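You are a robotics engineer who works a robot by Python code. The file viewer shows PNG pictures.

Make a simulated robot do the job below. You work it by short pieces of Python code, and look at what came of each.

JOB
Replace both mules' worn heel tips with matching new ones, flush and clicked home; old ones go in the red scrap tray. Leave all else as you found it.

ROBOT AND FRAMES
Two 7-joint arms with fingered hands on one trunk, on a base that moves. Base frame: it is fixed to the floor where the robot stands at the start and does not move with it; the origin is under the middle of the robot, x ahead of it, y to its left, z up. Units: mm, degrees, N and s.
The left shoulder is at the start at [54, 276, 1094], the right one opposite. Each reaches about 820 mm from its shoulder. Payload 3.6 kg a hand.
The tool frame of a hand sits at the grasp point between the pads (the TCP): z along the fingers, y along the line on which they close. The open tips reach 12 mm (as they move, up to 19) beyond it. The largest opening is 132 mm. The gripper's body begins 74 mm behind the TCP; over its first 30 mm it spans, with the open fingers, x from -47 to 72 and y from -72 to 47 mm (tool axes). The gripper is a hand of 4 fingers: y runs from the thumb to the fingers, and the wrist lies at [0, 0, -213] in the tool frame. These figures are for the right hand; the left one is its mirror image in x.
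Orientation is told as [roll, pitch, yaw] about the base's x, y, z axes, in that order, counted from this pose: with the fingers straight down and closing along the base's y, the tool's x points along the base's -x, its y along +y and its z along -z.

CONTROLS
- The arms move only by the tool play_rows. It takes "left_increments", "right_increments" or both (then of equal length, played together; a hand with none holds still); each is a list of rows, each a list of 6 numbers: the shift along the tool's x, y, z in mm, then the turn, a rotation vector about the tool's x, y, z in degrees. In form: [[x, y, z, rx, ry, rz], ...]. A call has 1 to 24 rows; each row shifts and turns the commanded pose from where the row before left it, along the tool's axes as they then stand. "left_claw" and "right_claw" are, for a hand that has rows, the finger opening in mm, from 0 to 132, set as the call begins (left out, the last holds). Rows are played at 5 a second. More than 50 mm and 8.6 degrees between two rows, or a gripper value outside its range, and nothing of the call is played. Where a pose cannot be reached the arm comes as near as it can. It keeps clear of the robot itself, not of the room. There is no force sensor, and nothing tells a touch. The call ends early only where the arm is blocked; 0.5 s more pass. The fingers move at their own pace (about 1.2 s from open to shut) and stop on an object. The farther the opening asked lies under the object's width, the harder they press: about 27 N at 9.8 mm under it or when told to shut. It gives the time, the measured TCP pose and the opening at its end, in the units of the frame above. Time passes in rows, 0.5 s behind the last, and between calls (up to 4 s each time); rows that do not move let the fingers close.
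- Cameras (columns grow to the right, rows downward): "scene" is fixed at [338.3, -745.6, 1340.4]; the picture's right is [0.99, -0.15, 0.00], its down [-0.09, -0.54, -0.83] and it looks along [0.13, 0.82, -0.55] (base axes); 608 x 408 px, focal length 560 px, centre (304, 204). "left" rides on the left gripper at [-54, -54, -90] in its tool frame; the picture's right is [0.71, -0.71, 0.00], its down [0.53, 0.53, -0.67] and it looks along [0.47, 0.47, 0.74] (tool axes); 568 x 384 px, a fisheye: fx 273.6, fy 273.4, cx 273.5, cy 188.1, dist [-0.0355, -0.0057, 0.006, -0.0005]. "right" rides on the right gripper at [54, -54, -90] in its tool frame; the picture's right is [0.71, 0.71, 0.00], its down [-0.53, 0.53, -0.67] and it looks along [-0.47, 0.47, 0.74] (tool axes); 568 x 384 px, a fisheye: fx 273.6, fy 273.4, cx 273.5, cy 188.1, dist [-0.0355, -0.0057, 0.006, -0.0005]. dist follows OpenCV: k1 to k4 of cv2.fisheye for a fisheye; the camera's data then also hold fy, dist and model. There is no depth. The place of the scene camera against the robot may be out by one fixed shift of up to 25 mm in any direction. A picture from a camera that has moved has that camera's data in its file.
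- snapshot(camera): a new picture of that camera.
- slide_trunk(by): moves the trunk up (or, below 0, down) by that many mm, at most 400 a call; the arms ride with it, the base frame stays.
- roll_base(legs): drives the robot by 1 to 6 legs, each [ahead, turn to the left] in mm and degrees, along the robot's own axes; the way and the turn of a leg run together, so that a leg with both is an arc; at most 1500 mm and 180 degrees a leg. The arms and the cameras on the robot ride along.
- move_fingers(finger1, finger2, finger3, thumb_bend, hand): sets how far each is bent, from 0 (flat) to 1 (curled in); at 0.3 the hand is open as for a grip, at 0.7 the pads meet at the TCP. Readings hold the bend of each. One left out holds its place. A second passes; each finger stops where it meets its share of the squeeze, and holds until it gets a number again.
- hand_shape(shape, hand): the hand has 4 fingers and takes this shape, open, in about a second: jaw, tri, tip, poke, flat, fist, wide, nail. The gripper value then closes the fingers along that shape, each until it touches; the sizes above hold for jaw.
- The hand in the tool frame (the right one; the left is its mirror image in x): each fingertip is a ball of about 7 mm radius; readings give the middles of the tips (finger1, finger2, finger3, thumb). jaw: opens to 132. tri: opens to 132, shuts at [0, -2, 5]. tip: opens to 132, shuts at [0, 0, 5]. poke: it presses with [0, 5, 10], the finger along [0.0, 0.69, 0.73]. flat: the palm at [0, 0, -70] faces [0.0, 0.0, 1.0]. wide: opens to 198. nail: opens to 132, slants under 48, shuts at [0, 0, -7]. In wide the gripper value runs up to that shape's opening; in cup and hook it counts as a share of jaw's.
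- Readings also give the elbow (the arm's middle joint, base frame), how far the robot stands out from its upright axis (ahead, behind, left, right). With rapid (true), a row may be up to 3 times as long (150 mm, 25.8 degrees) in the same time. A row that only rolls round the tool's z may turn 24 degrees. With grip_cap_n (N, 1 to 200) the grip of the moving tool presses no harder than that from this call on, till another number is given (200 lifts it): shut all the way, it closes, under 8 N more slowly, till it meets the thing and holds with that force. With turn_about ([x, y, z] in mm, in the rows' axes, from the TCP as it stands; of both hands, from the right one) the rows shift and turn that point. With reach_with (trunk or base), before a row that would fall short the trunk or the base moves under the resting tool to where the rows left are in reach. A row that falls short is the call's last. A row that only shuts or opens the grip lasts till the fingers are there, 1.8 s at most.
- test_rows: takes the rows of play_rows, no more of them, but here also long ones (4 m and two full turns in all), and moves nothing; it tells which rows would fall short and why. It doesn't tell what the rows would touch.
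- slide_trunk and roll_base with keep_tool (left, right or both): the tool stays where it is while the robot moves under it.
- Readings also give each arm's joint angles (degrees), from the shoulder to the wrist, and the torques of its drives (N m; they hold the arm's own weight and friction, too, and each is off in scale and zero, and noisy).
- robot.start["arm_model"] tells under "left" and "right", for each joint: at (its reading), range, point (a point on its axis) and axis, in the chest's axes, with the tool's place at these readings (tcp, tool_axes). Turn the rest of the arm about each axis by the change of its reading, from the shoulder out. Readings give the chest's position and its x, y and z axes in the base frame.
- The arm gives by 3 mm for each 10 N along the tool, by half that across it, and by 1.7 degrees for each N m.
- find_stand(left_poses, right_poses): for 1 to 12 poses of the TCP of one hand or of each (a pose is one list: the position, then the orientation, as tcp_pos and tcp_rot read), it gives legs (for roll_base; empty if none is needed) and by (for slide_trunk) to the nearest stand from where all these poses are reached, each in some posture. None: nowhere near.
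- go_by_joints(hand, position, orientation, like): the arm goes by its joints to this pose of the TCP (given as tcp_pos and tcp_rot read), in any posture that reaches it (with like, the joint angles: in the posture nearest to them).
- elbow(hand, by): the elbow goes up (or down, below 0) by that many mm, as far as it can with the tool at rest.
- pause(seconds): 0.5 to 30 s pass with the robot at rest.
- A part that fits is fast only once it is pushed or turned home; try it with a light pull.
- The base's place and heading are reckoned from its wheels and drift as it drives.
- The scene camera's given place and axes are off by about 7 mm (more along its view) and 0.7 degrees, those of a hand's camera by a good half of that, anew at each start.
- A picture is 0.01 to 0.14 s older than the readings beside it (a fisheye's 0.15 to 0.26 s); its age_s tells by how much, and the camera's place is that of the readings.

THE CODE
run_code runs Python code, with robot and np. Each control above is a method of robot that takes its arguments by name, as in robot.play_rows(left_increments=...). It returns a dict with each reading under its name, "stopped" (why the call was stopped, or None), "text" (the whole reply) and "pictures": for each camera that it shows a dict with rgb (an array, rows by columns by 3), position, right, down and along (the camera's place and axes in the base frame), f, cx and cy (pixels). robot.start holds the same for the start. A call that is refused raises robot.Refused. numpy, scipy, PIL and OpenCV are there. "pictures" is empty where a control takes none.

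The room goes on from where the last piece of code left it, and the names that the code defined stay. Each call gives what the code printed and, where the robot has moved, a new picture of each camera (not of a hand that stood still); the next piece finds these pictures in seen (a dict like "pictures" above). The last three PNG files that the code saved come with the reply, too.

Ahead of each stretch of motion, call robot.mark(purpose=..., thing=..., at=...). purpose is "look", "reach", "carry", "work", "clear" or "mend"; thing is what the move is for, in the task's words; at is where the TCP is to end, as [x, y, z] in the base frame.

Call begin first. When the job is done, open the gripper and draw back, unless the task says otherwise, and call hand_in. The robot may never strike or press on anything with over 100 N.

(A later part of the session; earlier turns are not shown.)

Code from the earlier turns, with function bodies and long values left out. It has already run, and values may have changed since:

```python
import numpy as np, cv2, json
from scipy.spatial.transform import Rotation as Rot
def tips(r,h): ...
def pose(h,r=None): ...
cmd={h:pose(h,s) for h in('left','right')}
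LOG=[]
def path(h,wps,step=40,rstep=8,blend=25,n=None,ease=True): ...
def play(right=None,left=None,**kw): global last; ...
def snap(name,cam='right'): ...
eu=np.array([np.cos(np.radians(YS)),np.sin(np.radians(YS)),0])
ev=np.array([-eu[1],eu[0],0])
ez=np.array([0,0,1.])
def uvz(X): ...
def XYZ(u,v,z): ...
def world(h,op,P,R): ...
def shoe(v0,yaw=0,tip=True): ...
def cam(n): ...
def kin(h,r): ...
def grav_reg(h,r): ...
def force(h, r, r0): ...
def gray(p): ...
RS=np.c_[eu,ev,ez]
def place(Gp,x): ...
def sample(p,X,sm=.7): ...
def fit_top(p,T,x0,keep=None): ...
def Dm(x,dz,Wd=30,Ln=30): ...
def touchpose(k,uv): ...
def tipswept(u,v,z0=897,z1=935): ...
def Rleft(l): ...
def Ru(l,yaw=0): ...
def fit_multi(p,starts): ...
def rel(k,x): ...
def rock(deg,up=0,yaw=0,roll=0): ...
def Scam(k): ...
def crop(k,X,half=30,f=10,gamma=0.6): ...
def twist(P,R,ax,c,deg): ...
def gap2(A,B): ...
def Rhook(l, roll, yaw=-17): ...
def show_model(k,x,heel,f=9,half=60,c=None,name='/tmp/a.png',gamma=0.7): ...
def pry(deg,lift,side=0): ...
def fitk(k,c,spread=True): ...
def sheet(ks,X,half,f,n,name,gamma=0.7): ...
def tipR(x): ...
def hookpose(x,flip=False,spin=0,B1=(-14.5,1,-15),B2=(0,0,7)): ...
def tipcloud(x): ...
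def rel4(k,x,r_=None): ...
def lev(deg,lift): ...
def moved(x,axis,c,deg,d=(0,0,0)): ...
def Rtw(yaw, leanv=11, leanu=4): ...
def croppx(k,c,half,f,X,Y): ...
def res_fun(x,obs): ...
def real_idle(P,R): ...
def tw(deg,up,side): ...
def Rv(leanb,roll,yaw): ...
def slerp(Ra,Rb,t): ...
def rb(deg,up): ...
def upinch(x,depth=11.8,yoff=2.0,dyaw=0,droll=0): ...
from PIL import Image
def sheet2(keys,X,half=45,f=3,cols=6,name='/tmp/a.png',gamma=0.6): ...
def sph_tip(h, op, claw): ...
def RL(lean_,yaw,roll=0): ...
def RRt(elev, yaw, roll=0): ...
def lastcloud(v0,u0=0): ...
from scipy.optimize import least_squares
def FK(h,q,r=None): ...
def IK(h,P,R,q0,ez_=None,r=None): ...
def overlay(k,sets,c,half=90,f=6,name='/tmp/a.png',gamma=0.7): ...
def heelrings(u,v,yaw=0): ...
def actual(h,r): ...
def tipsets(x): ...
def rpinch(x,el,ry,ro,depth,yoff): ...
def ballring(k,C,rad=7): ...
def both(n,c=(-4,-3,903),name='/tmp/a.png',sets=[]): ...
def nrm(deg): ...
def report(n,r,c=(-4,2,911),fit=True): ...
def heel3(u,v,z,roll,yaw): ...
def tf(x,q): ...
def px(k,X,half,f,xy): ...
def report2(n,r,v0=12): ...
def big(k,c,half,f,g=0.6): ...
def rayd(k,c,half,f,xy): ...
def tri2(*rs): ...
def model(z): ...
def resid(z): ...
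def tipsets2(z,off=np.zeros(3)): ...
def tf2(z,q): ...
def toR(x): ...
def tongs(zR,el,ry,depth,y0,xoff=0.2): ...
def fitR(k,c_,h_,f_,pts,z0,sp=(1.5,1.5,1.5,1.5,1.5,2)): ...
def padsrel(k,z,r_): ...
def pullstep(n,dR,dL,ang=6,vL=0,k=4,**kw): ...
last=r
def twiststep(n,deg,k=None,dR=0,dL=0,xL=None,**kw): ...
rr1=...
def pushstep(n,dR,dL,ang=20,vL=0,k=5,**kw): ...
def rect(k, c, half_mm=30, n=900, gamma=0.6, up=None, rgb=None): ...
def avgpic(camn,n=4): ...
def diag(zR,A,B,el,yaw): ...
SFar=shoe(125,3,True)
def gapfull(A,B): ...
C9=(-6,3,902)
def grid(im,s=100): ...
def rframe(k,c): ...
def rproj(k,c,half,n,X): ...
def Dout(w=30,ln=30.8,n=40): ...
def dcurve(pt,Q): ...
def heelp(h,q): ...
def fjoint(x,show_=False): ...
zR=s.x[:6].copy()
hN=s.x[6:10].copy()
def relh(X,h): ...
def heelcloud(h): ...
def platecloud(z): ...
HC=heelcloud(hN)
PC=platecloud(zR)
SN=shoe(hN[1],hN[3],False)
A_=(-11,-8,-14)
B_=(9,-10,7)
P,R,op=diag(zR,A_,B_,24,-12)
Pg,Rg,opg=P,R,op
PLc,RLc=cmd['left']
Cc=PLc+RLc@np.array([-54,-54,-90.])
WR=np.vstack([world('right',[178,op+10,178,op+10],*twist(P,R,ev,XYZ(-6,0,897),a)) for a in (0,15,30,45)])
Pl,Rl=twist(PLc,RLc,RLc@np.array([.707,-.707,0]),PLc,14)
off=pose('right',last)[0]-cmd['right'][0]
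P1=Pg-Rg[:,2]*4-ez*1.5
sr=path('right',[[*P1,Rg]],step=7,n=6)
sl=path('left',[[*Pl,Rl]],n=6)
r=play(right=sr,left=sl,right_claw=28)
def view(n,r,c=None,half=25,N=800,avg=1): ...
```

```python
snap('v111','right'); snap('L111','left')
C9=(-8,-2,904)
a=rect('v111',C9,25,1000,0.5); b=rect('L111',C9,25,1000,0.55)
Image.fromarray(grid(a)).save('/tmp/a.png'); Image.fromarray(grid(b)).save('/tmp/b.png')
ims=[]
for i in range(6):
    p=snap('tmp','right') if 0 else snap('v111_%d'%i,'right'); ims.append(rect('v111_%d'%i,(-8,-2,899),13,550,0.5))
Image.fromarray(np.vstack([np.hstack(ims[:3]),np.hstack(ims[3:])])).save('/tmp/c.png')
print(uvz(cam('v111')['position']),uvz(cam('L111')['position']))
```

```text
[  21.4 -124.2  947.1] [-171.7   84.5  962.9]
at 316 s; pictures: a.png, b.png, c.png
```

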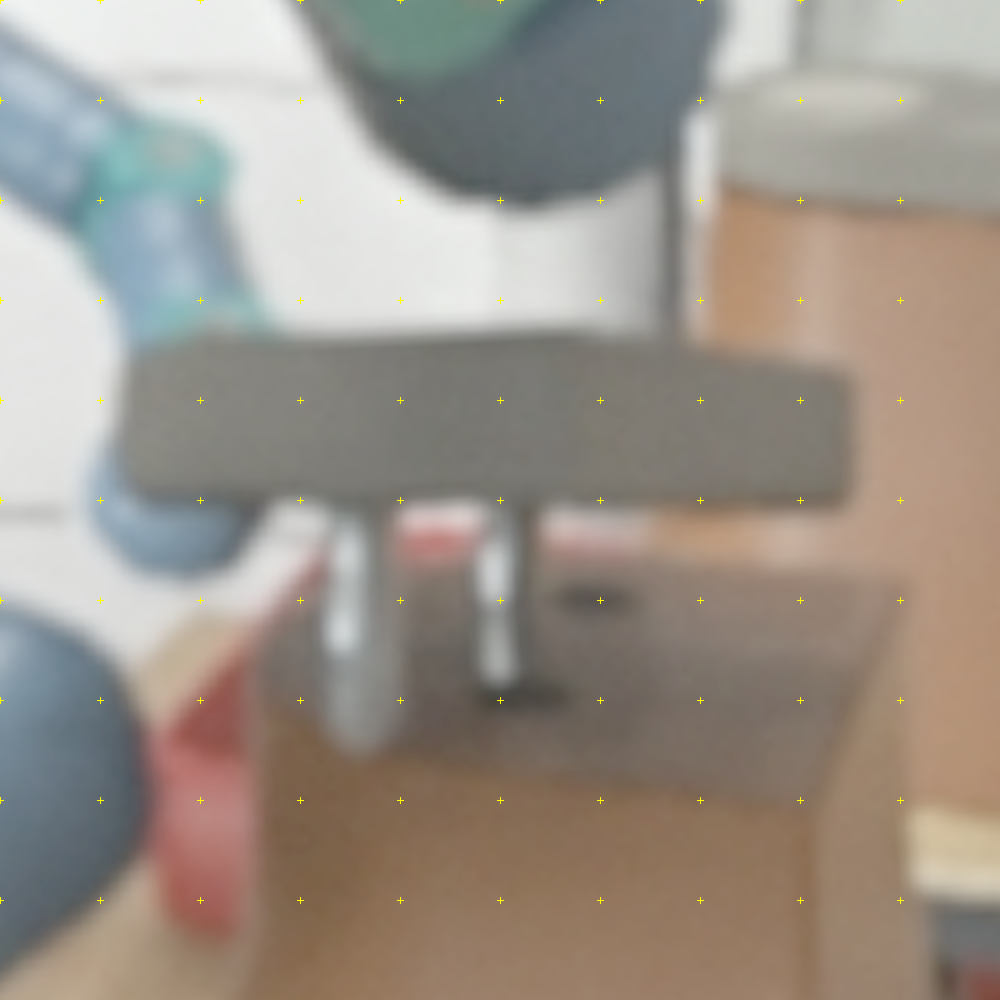

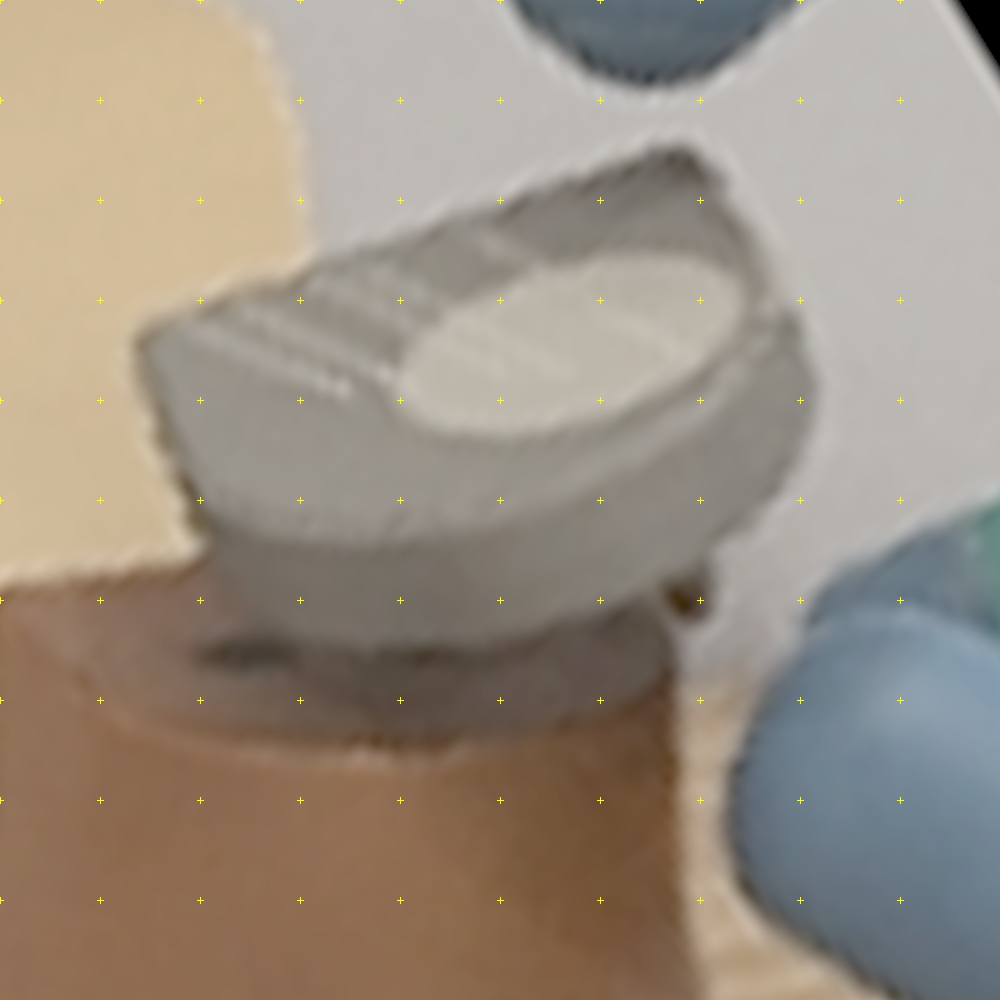

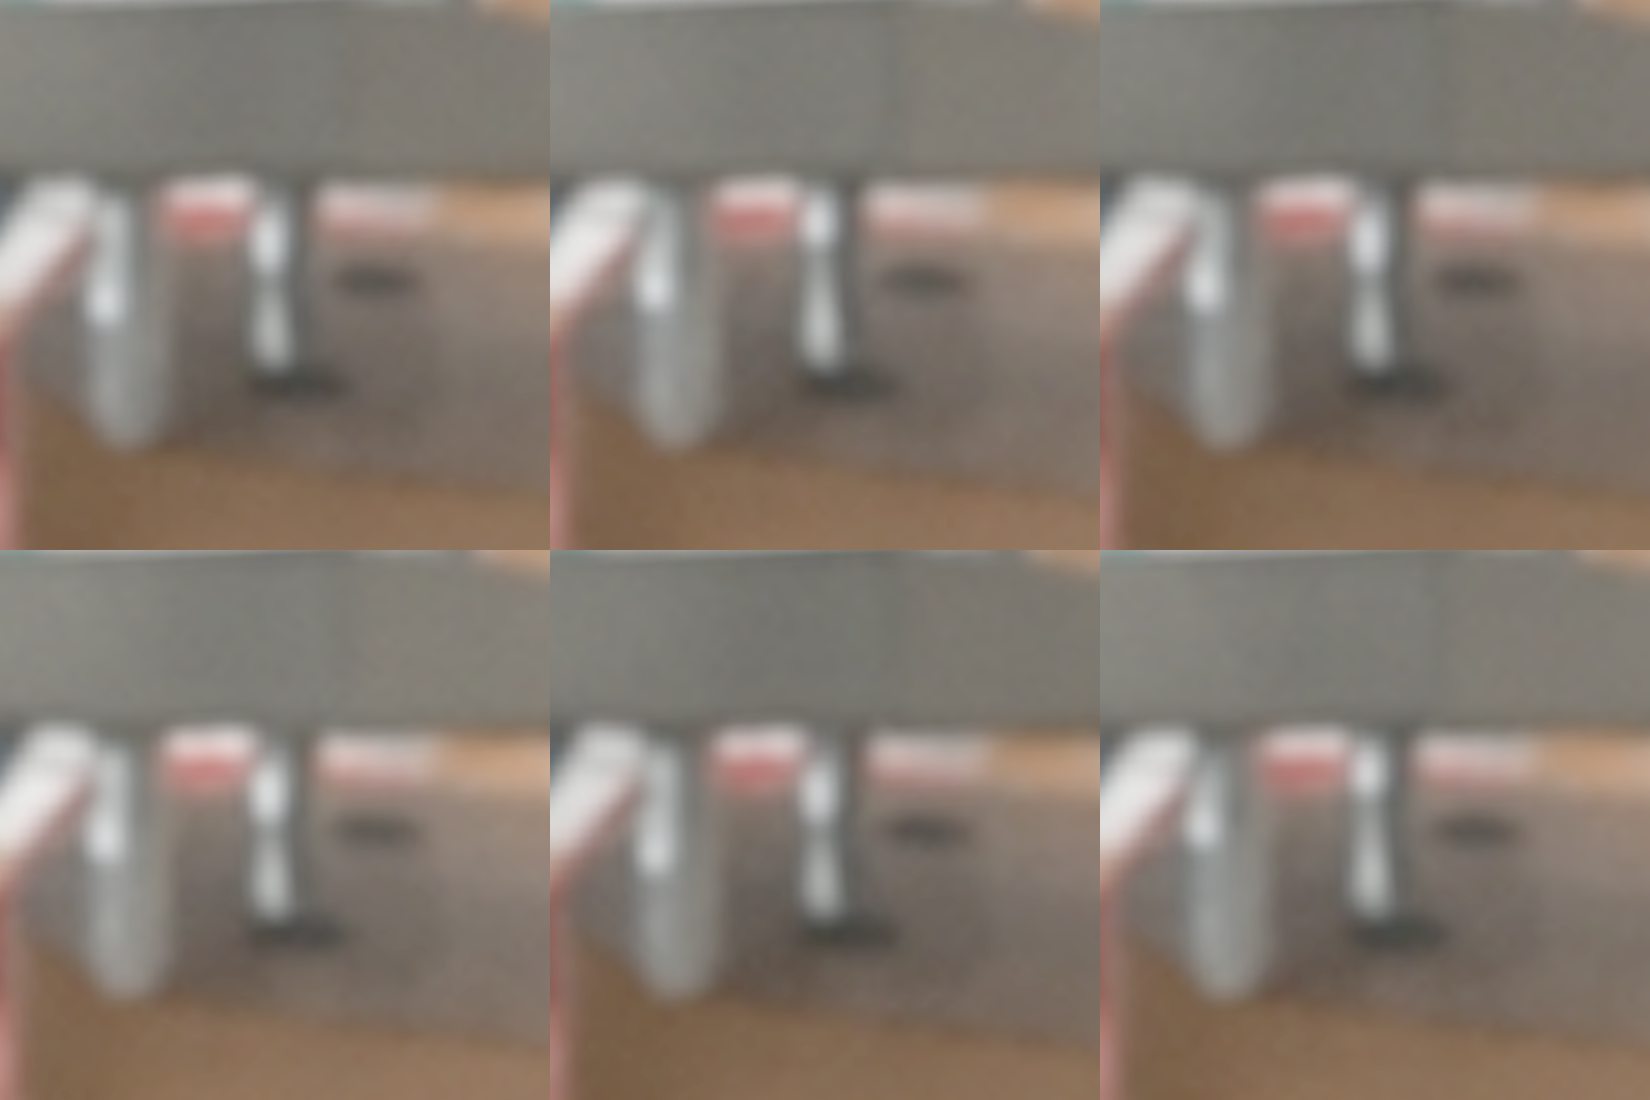

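```python
def fj2(x,kr,kl,c,Rp,Lp,Lt,Lb,Lr,entry=None):
    z=x[:6]; h=x[6:10]; off=x[10]*eu+x[11]*ev+x[12]*ez; hw,hf,PL_,pw,pl_=x[13:18]
    pr=lambda X: rproj(kr,c,25,1000,X); pl=lambda X: rproj(kl,c,25,1000,X+off)
    T=lambda q: place(np.atleast_2d(np.array(q,float)),z)
    M=dict(hff=heelp(h,(hf,hw,0)),hnf=heelp(h,(hf,-hw,0)),fh=heelp(h,(0,7.5,0)),nh=heelp(h,(0,-7.5,0)),nft=T((pl_,-pw,0)),nfb=T((pl_,-pw,-7)),fft=T((pl_,pw,0)),ffb=T((pl_,pw,-7)),Ne=T((0,-7.5,-7-PL_)))
    e=[]
    for k,xy in Rp.items():
        if k=='Fa': e.append(dcurve(np.array(xy,float),pr(T([(0,7.5,-7),(0,7.5,-18)]))))
        elif k=='Na': e.append(dcurve(np.array(xy,float),pr(T([(0,-7.5,-7),(0,-7.5,-18)]))))
        else: e+=list(pr(M[k])[0]-xy)
    for k,xy in Lp.items(): e+=list(pl(M[k])[0]-xy)
    D_=Dout(2*pw,2*pl_)
    top=pl(T(np.c_[D_,np.zeros(len(D_))])); bot=pl(T(np.c_[D_,np.full(len(D_),-7)]))
    for pt in Lt: e.append(dcurve(np.array(pt,float),top))
    for pt in Lb: e.append(dcurve(np.array(pt,float),bot))
    HO=Dout(2*hw,2*hf); rim=pl(heelp(h,np.c_[HO,np.zeros(len(HO))]))
    for pt in Lr: e.append(dcurve(np.array(pt,float),rim))
    if entry is not None:
        a,b=T([(0,5.8,-7),(0,5.8,-18)]); X=a+(b-a)*(a[2]-h[2])/(a[2]-b[2]); e.append(pr(X)[0][1]-entry)
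    return np.r_[np.array(e)/8,(h[2]-896)/0.7,(x[10:13]-[1.9,2.4,-0.6])/2,(hw-15.7)/.7,(hf-15.4)/.7,(PL_-11.5)/1.5,(pw-15)/.5,(pl_-15.4)/.5]
Rp=dict(hff=(908,580),hnf=(815,805),fh=(593,600),nh=(522,696),nft=(570,328),nfb=(570,505),fft=(853,373),ffb=(850,503),Ne=(362,757),Fa=(511,540),Na=(360,530))
Lp=dict(fh=(245,655),fft=(137,338),nft=(688,142),Ne=(695,618))
for ent in (None,688):
    s=least_squares(fj2,np.r_[zR,hN,1.9,2.4,-.6,15.7,15.4,11.5,15,15.4],args=('v111','L111',C9,Rp,Lp,((215,515),(350,545),(500,520),(700,410),(775,310)),((400,650),(550,625),(750,525),(812,420)),((150,722),(350,750),(550,727),(670,660)),ent))
    print(s.x.round(1),np.sqrt(np.mean(s.fun**2))); print(s.fun.round(1))
    z_,h_=s.x[:6],s.x[6:10]
    print({nm:relh(tf2(z_,q),h_).round(1).tolist() for nm,q in (('F root',(0,7.5,-7)),('F end',(0,7.5,-7-s.x[15])),('N end',(0,-7.5,-7-s.x[15])),('ffb',(15.4,15,-7)),('far',(0,15,-7)),('mid',(0,0,-7)))})
```

```text
[-10.5  -3.4 911.3 -18.5  -7.2 -15.8  -5.2  -0.4 895.7  -2.3   2.8   2.7  -0.1  15.5  15.7  11.7  15.4  15.2] 0.5220877918006261
[-0.2 -0.7 -0.1  0.5  0.2 -0.5 -0.2  0.8 -0.1  0.1 -0.2 -0.6 -0.1 -0.3  0.3  0.6 -0.3 -0.2  0.8  0.  -0.8  0.4 -0.6 -0.  -0.7  0.5  0.7  0.   0.8  1.1  0.8
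  0.7  0.2  1.   1.   0.1  0.5  0.8  0.3  0.1  0.2 -0.4  0.5  0.2  0.3 -0.3  0.5  0.1  0.9 -0.5]
{'F root': [-2.7, 1.5, 6.8], 'F end': [-1.6, -2.3, -4.1], 'N end': [-5.4, -16.2, 0.3], 'ffb': [14.1, 5.1, 7.2], 'far': [-0.8, 8.4, 4.6], 'mid': [-4.5, -5.5, 9.0]}
[-10.4  -4.1 911.4 -18.7  -7.5 -15.7  -5.2  -0.8 895.6  -2.1   3.4   2.9  -0.4  15.4  15.7  11.6  15.5  15.1] 0.6586310454893395
[-0.4 -0.3 -0.   0.9  0.1 -0.1 -0.1  1.3 -0.2  0.  -0.1 -0.6 -0.1 -0.1  0.4  0.8 -0.2  0.2  0.8  0.  -1.   0.8 -0.3 -0.  -0.6  0.3  0.8 -0.5  0.9  1.1  0.7
  0.8  0.3  0.9  0.9  0.1  0.4  0.5  0.   0.2  0.1 -2.5 -0.5  0.8  0.3  0.1 -0.4  0.4  0.1  0.9 -0.6]
{'F root': [-2.5, 1.1, 7.0], 'F end': [-1.4, -2.7, -3.9], 'N end': [-5.2, -16.5, 0.5], 'ffb': [14.2, 4.8, 7.4], 'far': [-0.6, 8.0, 4.7], 'mid': [-4.4, -5.8, 9.2]}
at 316 s; pictures: none, as the robot has not moved
```

```python
zR=s.x[:6].copy(); hN=s.x[6:10].copy(); HC=heelcloud(hN); PC=platecloud(zR)
a_=tf2(zR,(-10.5,-8,-14))
P2=a_-Rg@np.array([0.3,7+11,5.0])
Wr=world('right',[178,22,178,22],P2,Rg); print('f2-heel',gap2(Wr[15:30],HC)[0],'th-plate',gap2(Wr[45:60],PC)[0],relh(a_,hN).round(1))
P2c=P2+0.5*eu+0.3*ev-ez*0.5
robot.mark(purpose='mend',thing='jammed old tip: light lift under its rear overhang',at=P2c.round(1).tolist())
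r=play(right=path('right',[[*P2c,Rg]],n=5),right_claw=22)
view(112,r)
```

```text
f2-heel -1.0 th-plate 4.9 [-15.9 -13.3   3.2]
t 317.2 stopped None
right pos [475.2, -142.6, 916.5] rot [-74.5, -32.2, 127.6] open 23.9 cmd [ 474.7 -140.5  914.3]
  tips [[92.9, 0.4, -4.5], [-0.1, 17.7, 4.6], [-90.0, -0.5, -3.7], [-0.2, -17.5, 5.3]] bend [0.09, 0.63, 0.11, 0.63]
  q [25.6, 55.7, -32.0, 130.0, -145.3, 30.1, 59.8] tq [6.1, 7.97, 4.11, 1.3, -0.2, -0.57, -0.07] elbow [164.0, -522.6, 909.0]
Rtips [[-19.9, -15.1, 901.1], [0.6, -14.7, 929.7]] in tip frame [[-8.2, -9.7, -12.6], [16.2, -12.0, 12.7]] FR [ 0.7  2.6 -0.2]
err R [ 1.3 -1.7  2.2] rot err [-0.1 -0.3  0. ]
at 317 s; pictures: scene, right, a.png
```

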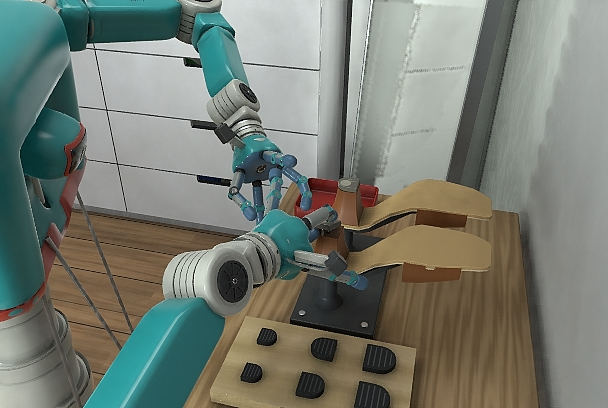

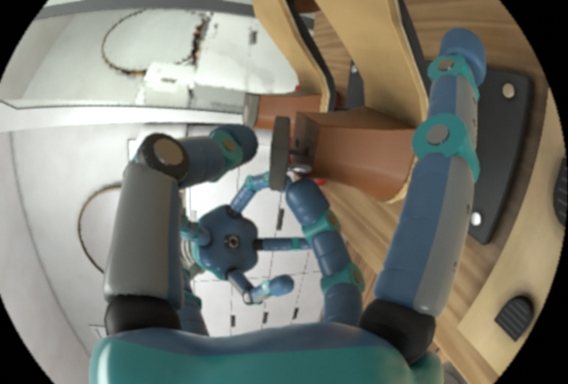

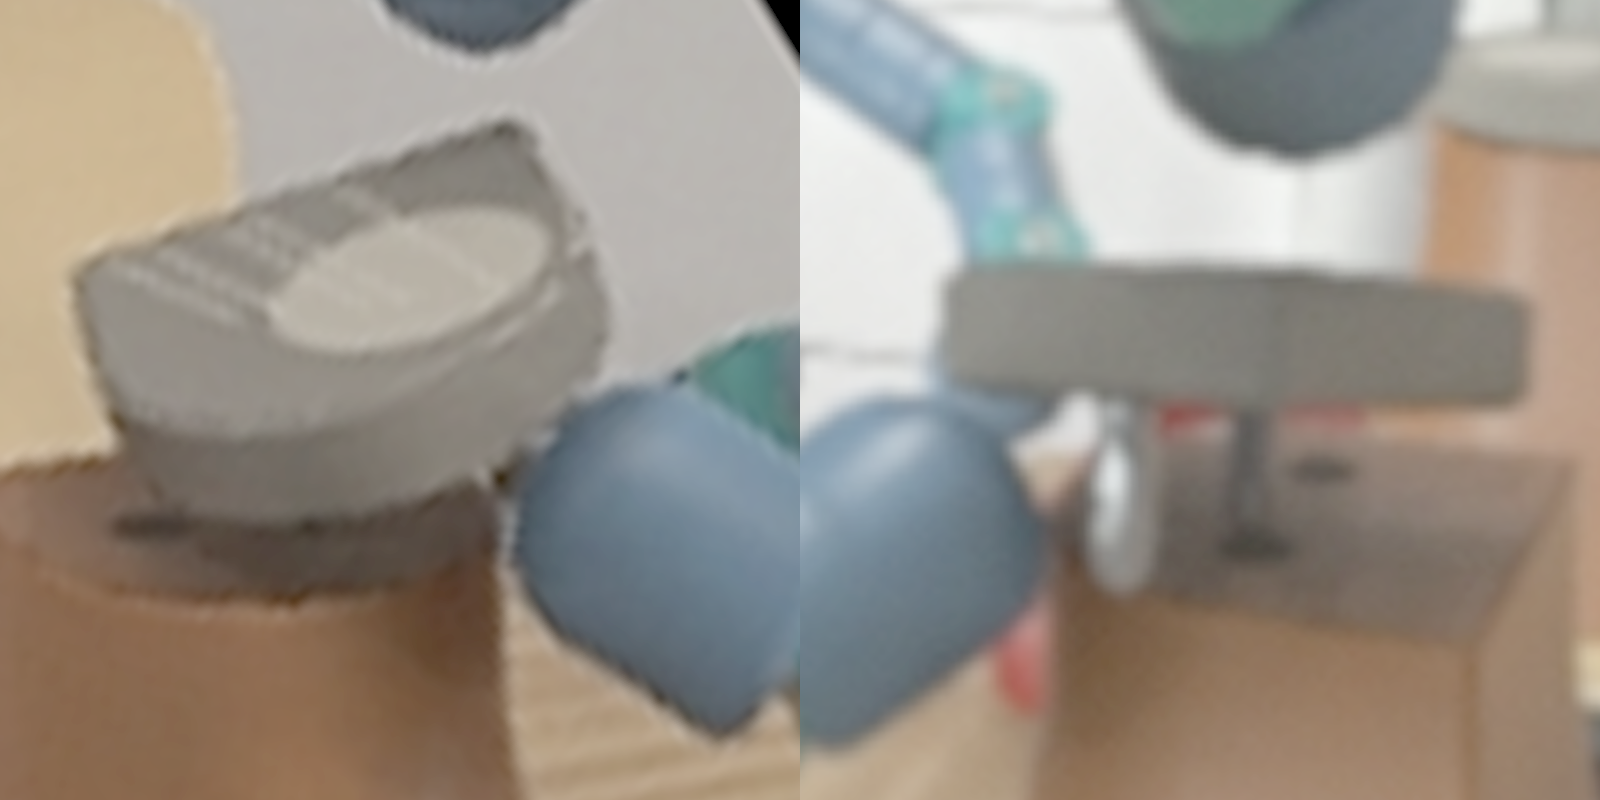

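```python
ims=[];imsL=[]
for i in range(4):
    snap('v113_%d'%i,'right'); ims.append(rect('v113_%d'%i,C9,25,420,0.55))
    snap('L113_%d'%i,'left'); imsL.append(rect('L113_%d'%i,(-6,2,904),25,420,0.55))
Image.fromarray(np.vstack([np.hstack(ims),np.hstack(imsL)])).save('/tmp/a.png')
```

```text
at 317 s; pictures: a.png
```

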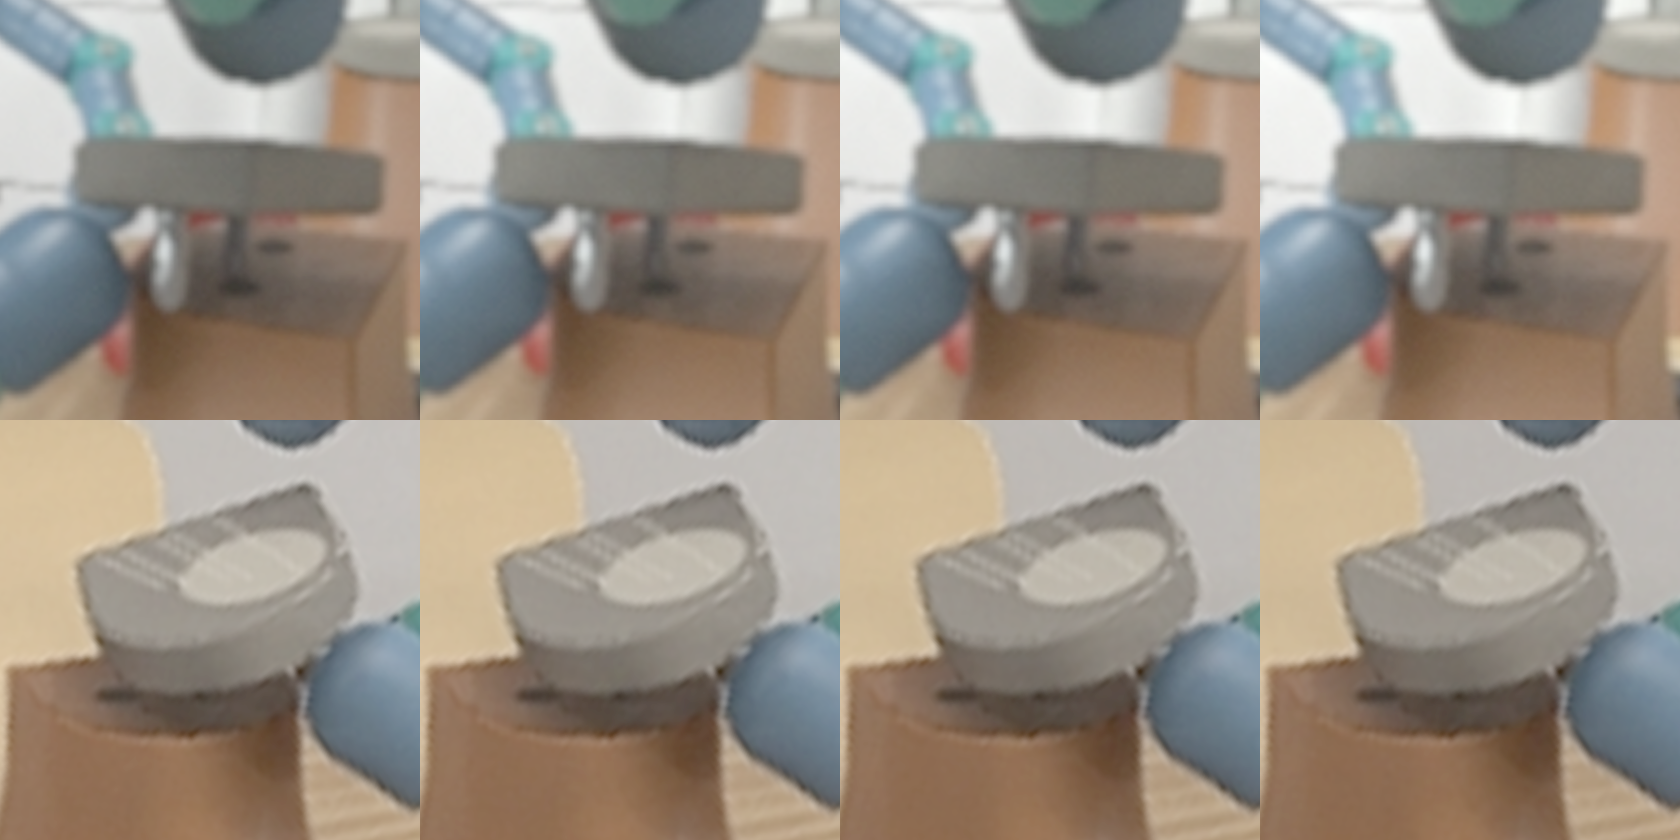

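```python
zR[:3]+=[2.3,1.5,0.2]; hN[:3]+=[2.3,1.5,0.2]; HC=heelcloud(hN); PC=platecloud(zR)
SN=shoe(hN[1],hN[3],False); SN[:,:3]+=hN[0]*eu
A_=(-10.3,-8.5,-14);B_=(12,-3,7)
print(relh(tf2(zR,A_),hN).round(1),relh(tf2(zR,B_),hN).round(1))
q0=last['right_joint angles']; cF=heelp(hN,(-2,-1,-2))[0]
for el,yaw in ((20,0),(24,-6),(24,-12),(28,-12),(28,-20),(32,-10)):
    P,R,op=diag(zR,A_,B_,el,yaw); z=R[:,2]
    Wr=world('right',[140,op,140,op],P,R)
    print(el,yaw,np.round([np.degrees(np.arcsin(-z[2])),np.degrees(np.arctan2(-z@eu,z@ev))]),round(op,1),'turn',round(np.degrees(Rot.from_matrix(R.T@cmd['right'][1]).magnitude())),IK('right',P,R,q0)[0],IK('right',*twist(P,R,ev,cF,40),q0)[0],'f2-heel',gap2(Wr[15:30],HC)[0],gap2(Wr[15:29],HC)[0],'f2-pl',gap2(Wr[15:29],PC)[0],'th-pl',gap2(Wr[45:59],PC)[0],'idle',gap2(Wr[:15],SN)[0])
```

```text
[-15.8 -13.8   3.4] [ 5.  -6.4 25.3]
20 0 [18. -2.] 17.1 turn 19 [ 28.4  50.9 -23.7 116.9 -92.7  40.8  15.6] [ 29.2  38.6 -13.  102.9 -78.2  60.9  33.7] f2-heel -0.8 2.8 f2-pl 1.4 th-pl 1.0 idle -4.9
24 -6 [23. -7.] 17.1 turn 16 [  36.    60.7  -35.3  121.8 -106.    33.    35.6] [ 32.8  43.5 -17.4 105.2 -81.6  60.2  40.6] f2-heel -0.8 3.1 f2-pl 1.1 th-pl 1.4 idle 3.4
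24 -12 [ 25. -11.] 17.1 turn 15 [  38.6   61.9  -37.7  124.4 -115.7   35.5   46.9] [ 35.4  46.1 -20.1 106.3 -83.7  60.5  44.9] f2-heel -0.8 3.2 f2-pl 0.9 th-pl 1.7 idle 8.8
28 -12 [ 27. -13.] 17.1 turn 15 [  39.1   61.3  -37.5  125.7 -120.2   38.8   51.5] [ 37.1  47.4 -21.6 106.9 -85.   60.9  47.4] f2-heel -0.8 3.3 f2-pl 0.8 th-pl 1.8 idle 12.1
28 -20 [ 30. -18.] 17.1 turn 17 [  40.3   59.1  -36.9  128.4 -128.    47.7   59. ] [ 41.1  49.8 -25.  107.9 -87.8  62.8  52.8] f2-heel -0.8 3.4 f2-pl 0.5 th-pl 2.1 idle 19.4
32 -10 [ 28. -14.] 17.1 turn 16 [  39.3   60.9  -37.4  126.3 -122.    40.5   53.3] [ 37.9  48.  -22.3 107.1 -85.6  61.2  48.5] f2-heel -0.8 3.3 f2-pl 0.7 th-pl 1.9 idle 13.6
at 317 s; pictures: none, as the robot has not moved
```

```python
Pg,Rg,opg=diag(zR,A_,B_,28,-16)
Pgc=Pg-ez*1.3+ev*0.8
Pc,Rc=cmd['right']
sr=path('right',[[*((Pc+Pgc)/2-ez*0.5-Rg[:,2]*1.0),slerp(Rc,Rg,.5)],[*Pgc,Rg]],step=3,rstep=4.5,blend=2)
for P_,R_ in sr:
    Wr=world('right',[178,29,178,29],P_+ez*1.5,R_); print(uvz(P_).round(1),gap2(Wr[15:30],HC)[0],gap2(Wr[15:30],PC)[0],gap2(Wr[45:60],PC)[0])
robot.mark(purpose='mend',thing='jammed old tip: levering grip',at=Pgc.round(1).tolist())
r=play(right=sr,right_claw=29)
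C9=(-6,0,904)
view(114,r)
```

```text
[-12.1 -17.4 913.9] 2.0 2.4 7.4
[-11.6 -16.5 913.1] 2.3 3.1 6.5
[-10.9 -15.2 912.4] 2.3 3.5 5.7
[-10.2 -13.5 911.7] 1.9 3.7 4.9
[ -9.8 -12.6 911.3] 1.7 3.7 4.5
t 318.7 stopped None
right pos [477.6, -136.6, 913.7] rot [-55.6, -31.4, 121.2] open 28.3 cmd [ 479.3 -136.8  911.3]
  tips [[91.3, -0.4, -6.3], [-0.1, 21.3, 4.6], [-90.0, -0.5, -3.7], [-0.2, -21.1, 5.0]] bend [0.09, 0.61, 0.11, 0.61]
  q [41.4, 62.0, -39.1, 127.6, -124.5, 41.9, 57.2] tq [6.58, 8.15, 4.92, 0.76, -0.35, -0.45, 0.02] elbow [209.3, -524.3, 970.9]
Rtips [[-24.8, -13.8, 896.5], [3.9, -4.1, 926.3]] in tip frame [[-15.8, -10.5, -16.5], [14.3, -2.4, 12.2]] FR [ 0.4 -0.2  0. ]
err R [-1.6 -0.5  2.4] rot err [-0.2 -0.1  0.4]
at 319 s; pictures: scene, right, a.png
```

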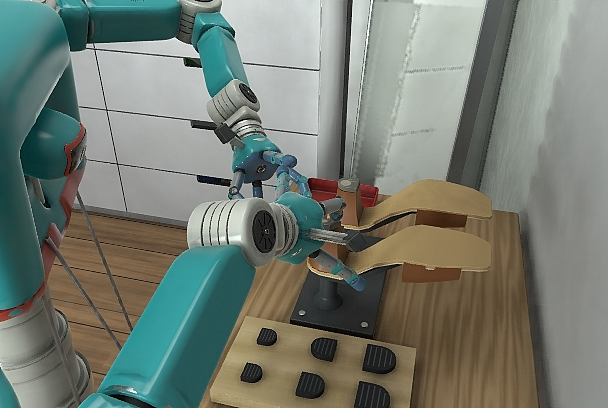

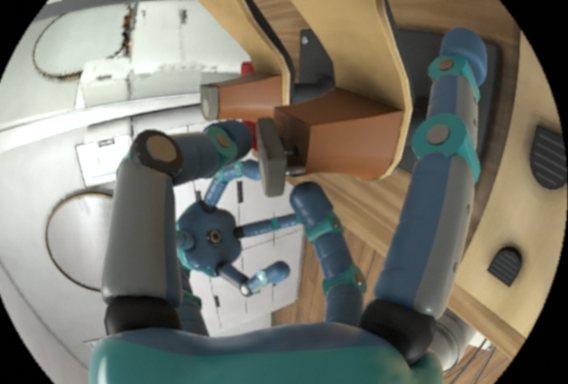

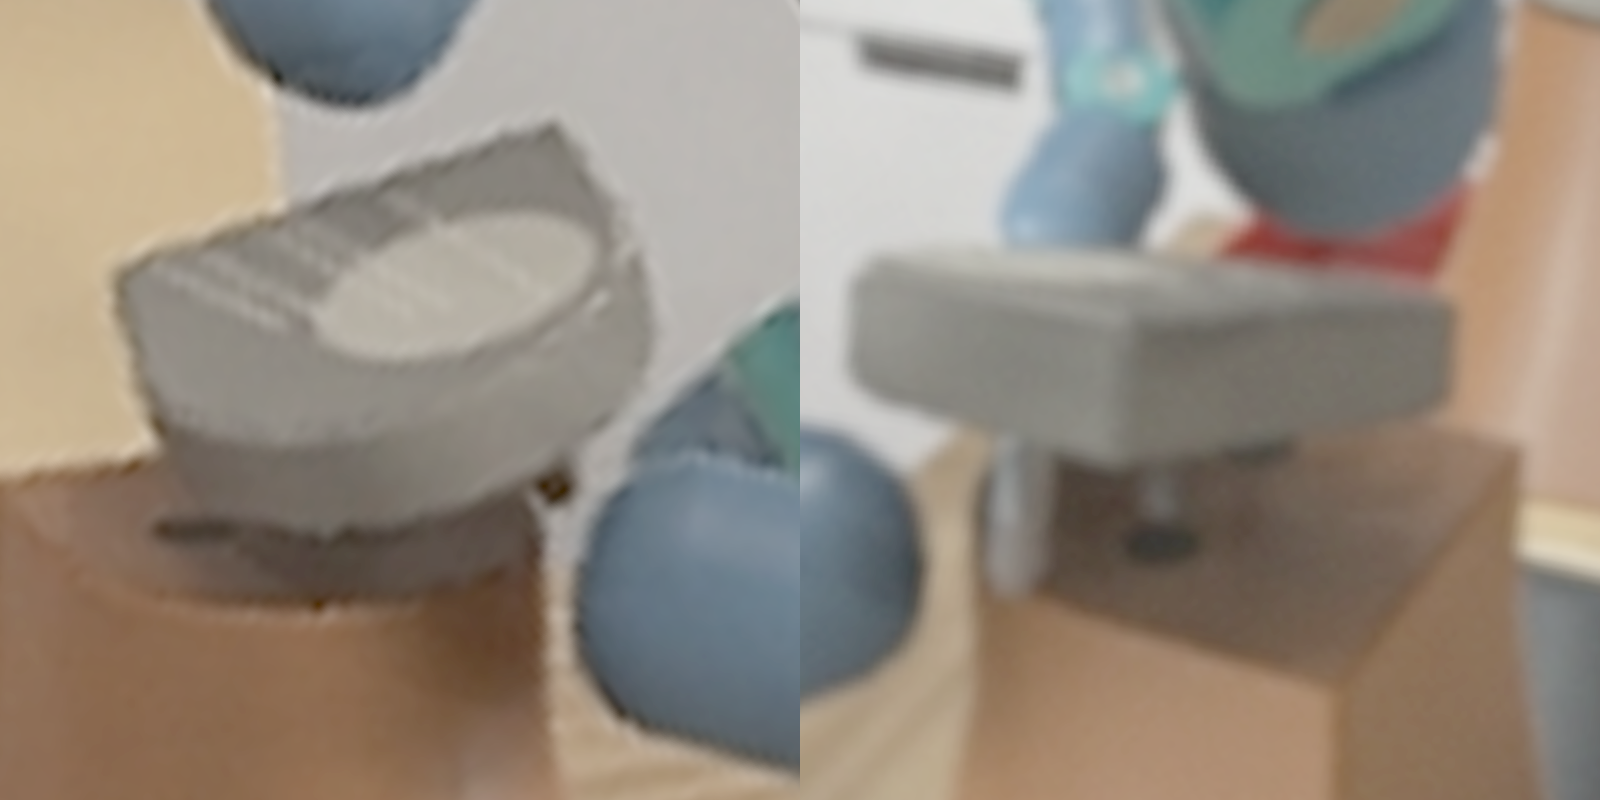

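```python
Pc,Rc=cmd['right']
Pn=Pc+2.2*eu+1.2*ev-2.2*ez
robot.mark(purpose='mend',thing='jammed old tip: close the levering grip',at=Pn.round(1).tolist())
r=play(right=[(Pc+(Pn-Pc)*t,Rc) for t in (.7,1,1,1)],right_claw=0,grip_cap_n=200)
view(115,r)
```

```text
t 320.4 stopped None
right pos [479.5, -137.6, 911.1] rot [-55.8, -31.3, 121.3] open 17.1 cmd [ 481.8 -136.6  909.1]
  tips [[89.7, 0.2, -4.3], [0.4, 10.6, 3.0], [-90.0, -0.5, -3.7], [-0.2, -13.8, 3.7]] bend [0.11, 0.68, 0.11, 0.65]
  q [41.2, 61.7, -39.3, 127.0, -124.6, 41.4, 56.6] tq [6.0, 8.21, 4.13, 0.01, -0.3, -0.12, 0.05] elbow [213.6, -525.1, 970.1]
Rtips [[-15.4, -13.2, 902.0], [0.8, -7.0, 919.2]] in tip frame [[-6.1, -8.9, -12.0], [10.8, -3.7, 4.9]] FR [ 1.4  0.9 -2.3]
err R [-1.6 -1.8  2. ] rot err [-0.1 -0.3  0.4]
at 320 s; pictures: scene, right, a.png
```

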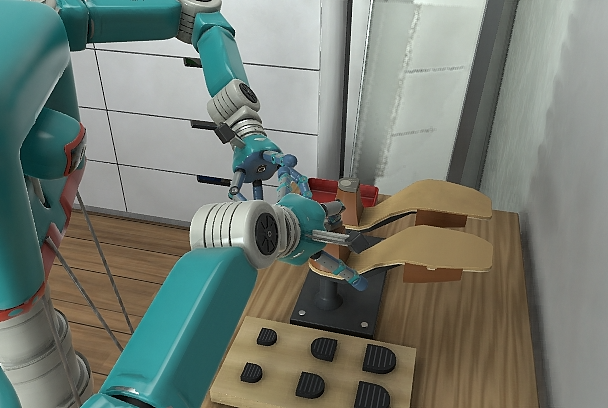

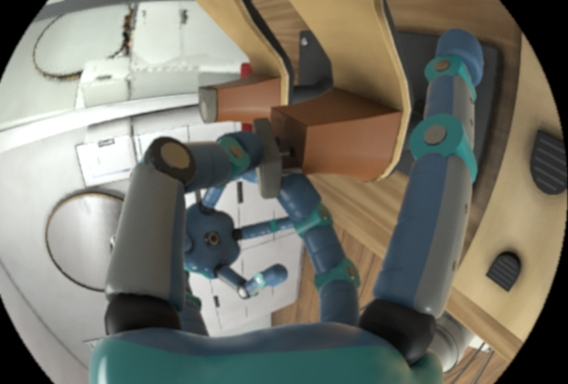

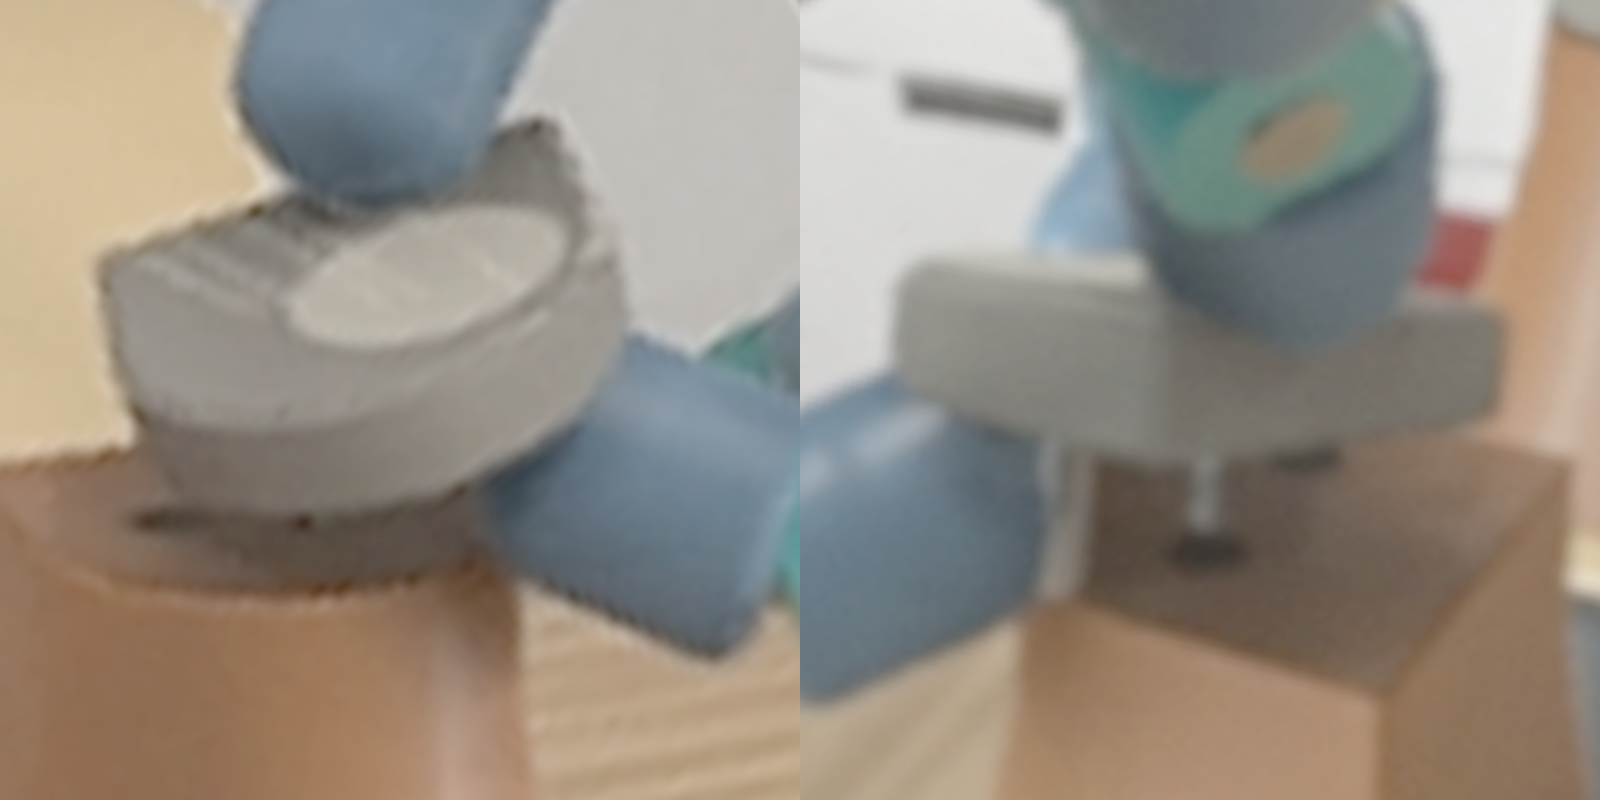

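```python
print(last['clock'],last['right_tcp_pos'],cmd['right'][0].round(1),len(LOG))
rfree=[q for q in LOG if abs(q['clock']-318.7)<0.05][-1]
def wrench(h,r,r0,c=None):
    g=grav_reg(h,r0);w=np.linalg.lstsq(g,np.array(r0[h+'_joint torques']),rcond=None)[0]
    d=np.array(r[h+'_joint torques'])-np.array(r0[h+'_joint torques'])-(grav_reg(h,r)-g)@w
    P,A,T=kin(h,r); c=T if c is None else c
    J=np.c_[np.cross(A,c-P)/1000,A]; sg=np.array([.7,.7,.5,.5,.2,.2,.1])
    x=np.linalg.lstsq(J/sg[:,None],d/sg,rcond=None)[0]
    return (x[:3]@RS).round(1),(x[3:]@RS).round(2)
zR[:3]+=[2.5,0.3,0.3]; hN[:3]+=[2.5,0.3,0.3]
cF=heelp(hN,(-2,-1,-2))[0]
def lever(n,deg,dz,k=4,du=0,dv=0,ax=None):
    Pc,Rc=cmd['right']; ax=ev if ax is None else ax
    Pm=pose('right',last)[0]; c=cF+(Pc-Pm)
    ts=np.cumsum([.5]+[1]*(k-2)+[.5]); ts=ts/ts[-1]; sr=[]
    for t in ts:
        P_,R_=twist(Pc,Rc,ax,c,deg*t); sr.append((P_+(ez*dz+eu*du+ev*dv)*t,R_))
    robot.mark(purpose='work',thing='jammed old tip: lever it out of the heel',at=sr[-1][0].round(1).tolist())
    r=play(right=sr); view(n,r); print('wrench about F',wrench('right',r,rfree,cF)); return r
C9=(-3,0,904)
r=lever(116,7,-8)
```

```text
320.4 [479.5, -137.6, 911.1] [ 481.8 -136.6  909.1] 137
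t 321.7 stopped None
right pos [481.7, -135.1, 910.7] rot [-52.9, -36.5, 119.9] open 16.9 cmd [ 483.7 -137.5  901.8]
  tips [[88.4, 0.1, -2.9], [-0.2, 10.9, 4.2], [-89.3, -0.2, -3.6], [-0.2, -13.8, 3.7]] bend [0.13, 0.69, 0.13, 0.64]
  q [42.0, 61.8, -39.4, 124.5, -117.1, 39.9, 55.1] tq [2.71, 9.79, 0.63, -3.18, 0.03, 1.86, 0.53] elbow [212.3, -522.5, 973.6]
Rtips [[-15.7, -8.6, 901.8], [2.5, -3.9, 917.9]] in tip frame [[-9.8, -5.6, -10.8], [9.1, -1.0, 4.4]] FR [  3.6  -1.1 -11.7]
err R [-2.8  1.4  8.9] rot err [ 1.  -1.7  0.5]
wrench about F (array([ 6.4,  1.5, -9.8]), array([-0.52,  0.96,  0.4 ]))
at 322 s; pictures: scene, right, a.png
```

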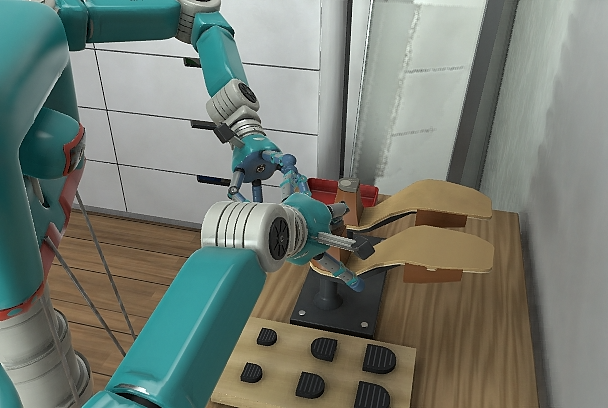

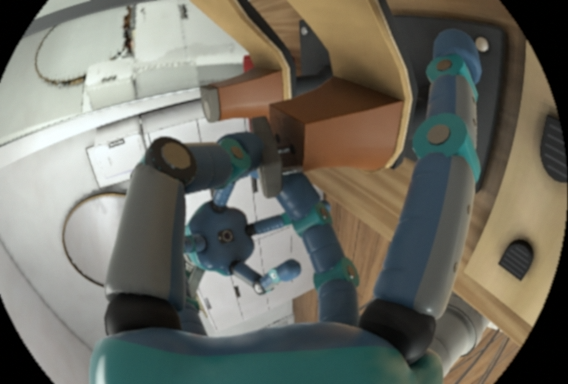

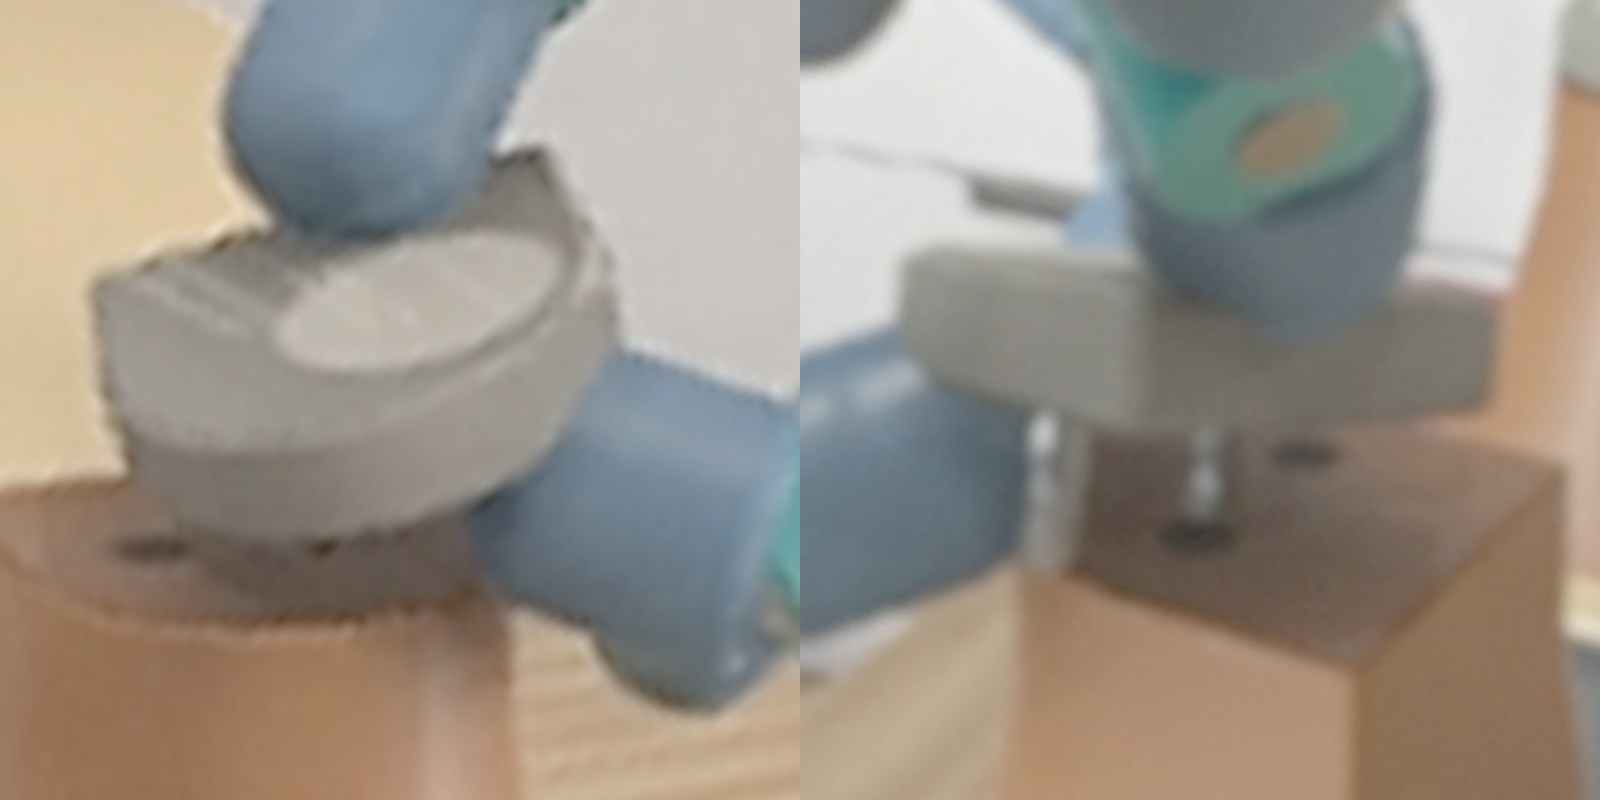

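```python
r=lever(117,7,-7,du=-1,dv=-1)
```

```text
t 323.4 stopped None
right pos [480.8, -135.3, 911.5] rot [-49.5, -41.3, 118.5] open 16.2 cmd [ 484.2 -138.8  895.4]
  tips [[76.0, 0.3, 4.5], [-0.9, 11.9, 4.7], [-75.9, -0.2, 3.9], [-0.2, -13.8, 3.7]] bend [0.26, 0.67, 0.27, 0.64]
  q [43.4, 62.8, -40.3, 122.1, -108.3, 38.1, 52.5] tq [-0.28, 11.67, -2.66, -4.71, 0.29, 3.39, 1.0] elbow [214.2, -526.7, 979.0]
Rtips [[-18.4, -8.6, 903.0], [2.3, -4.4, 917.7]] in tip frame [[-12.2, -6.8, -9.4], [9.0, -1.4, 4.1]] FR [  2.7  -6.3 -17.8]
err R [-4.6  1.8 16.1] rot err [ 1.8 -3.2  1.1]
wrench about F (array([  7.2,  -2.7, -15.7]), array([-0.44,  1.46,  0.48]))
at 324 s; pictures: scene, right, a.png
```

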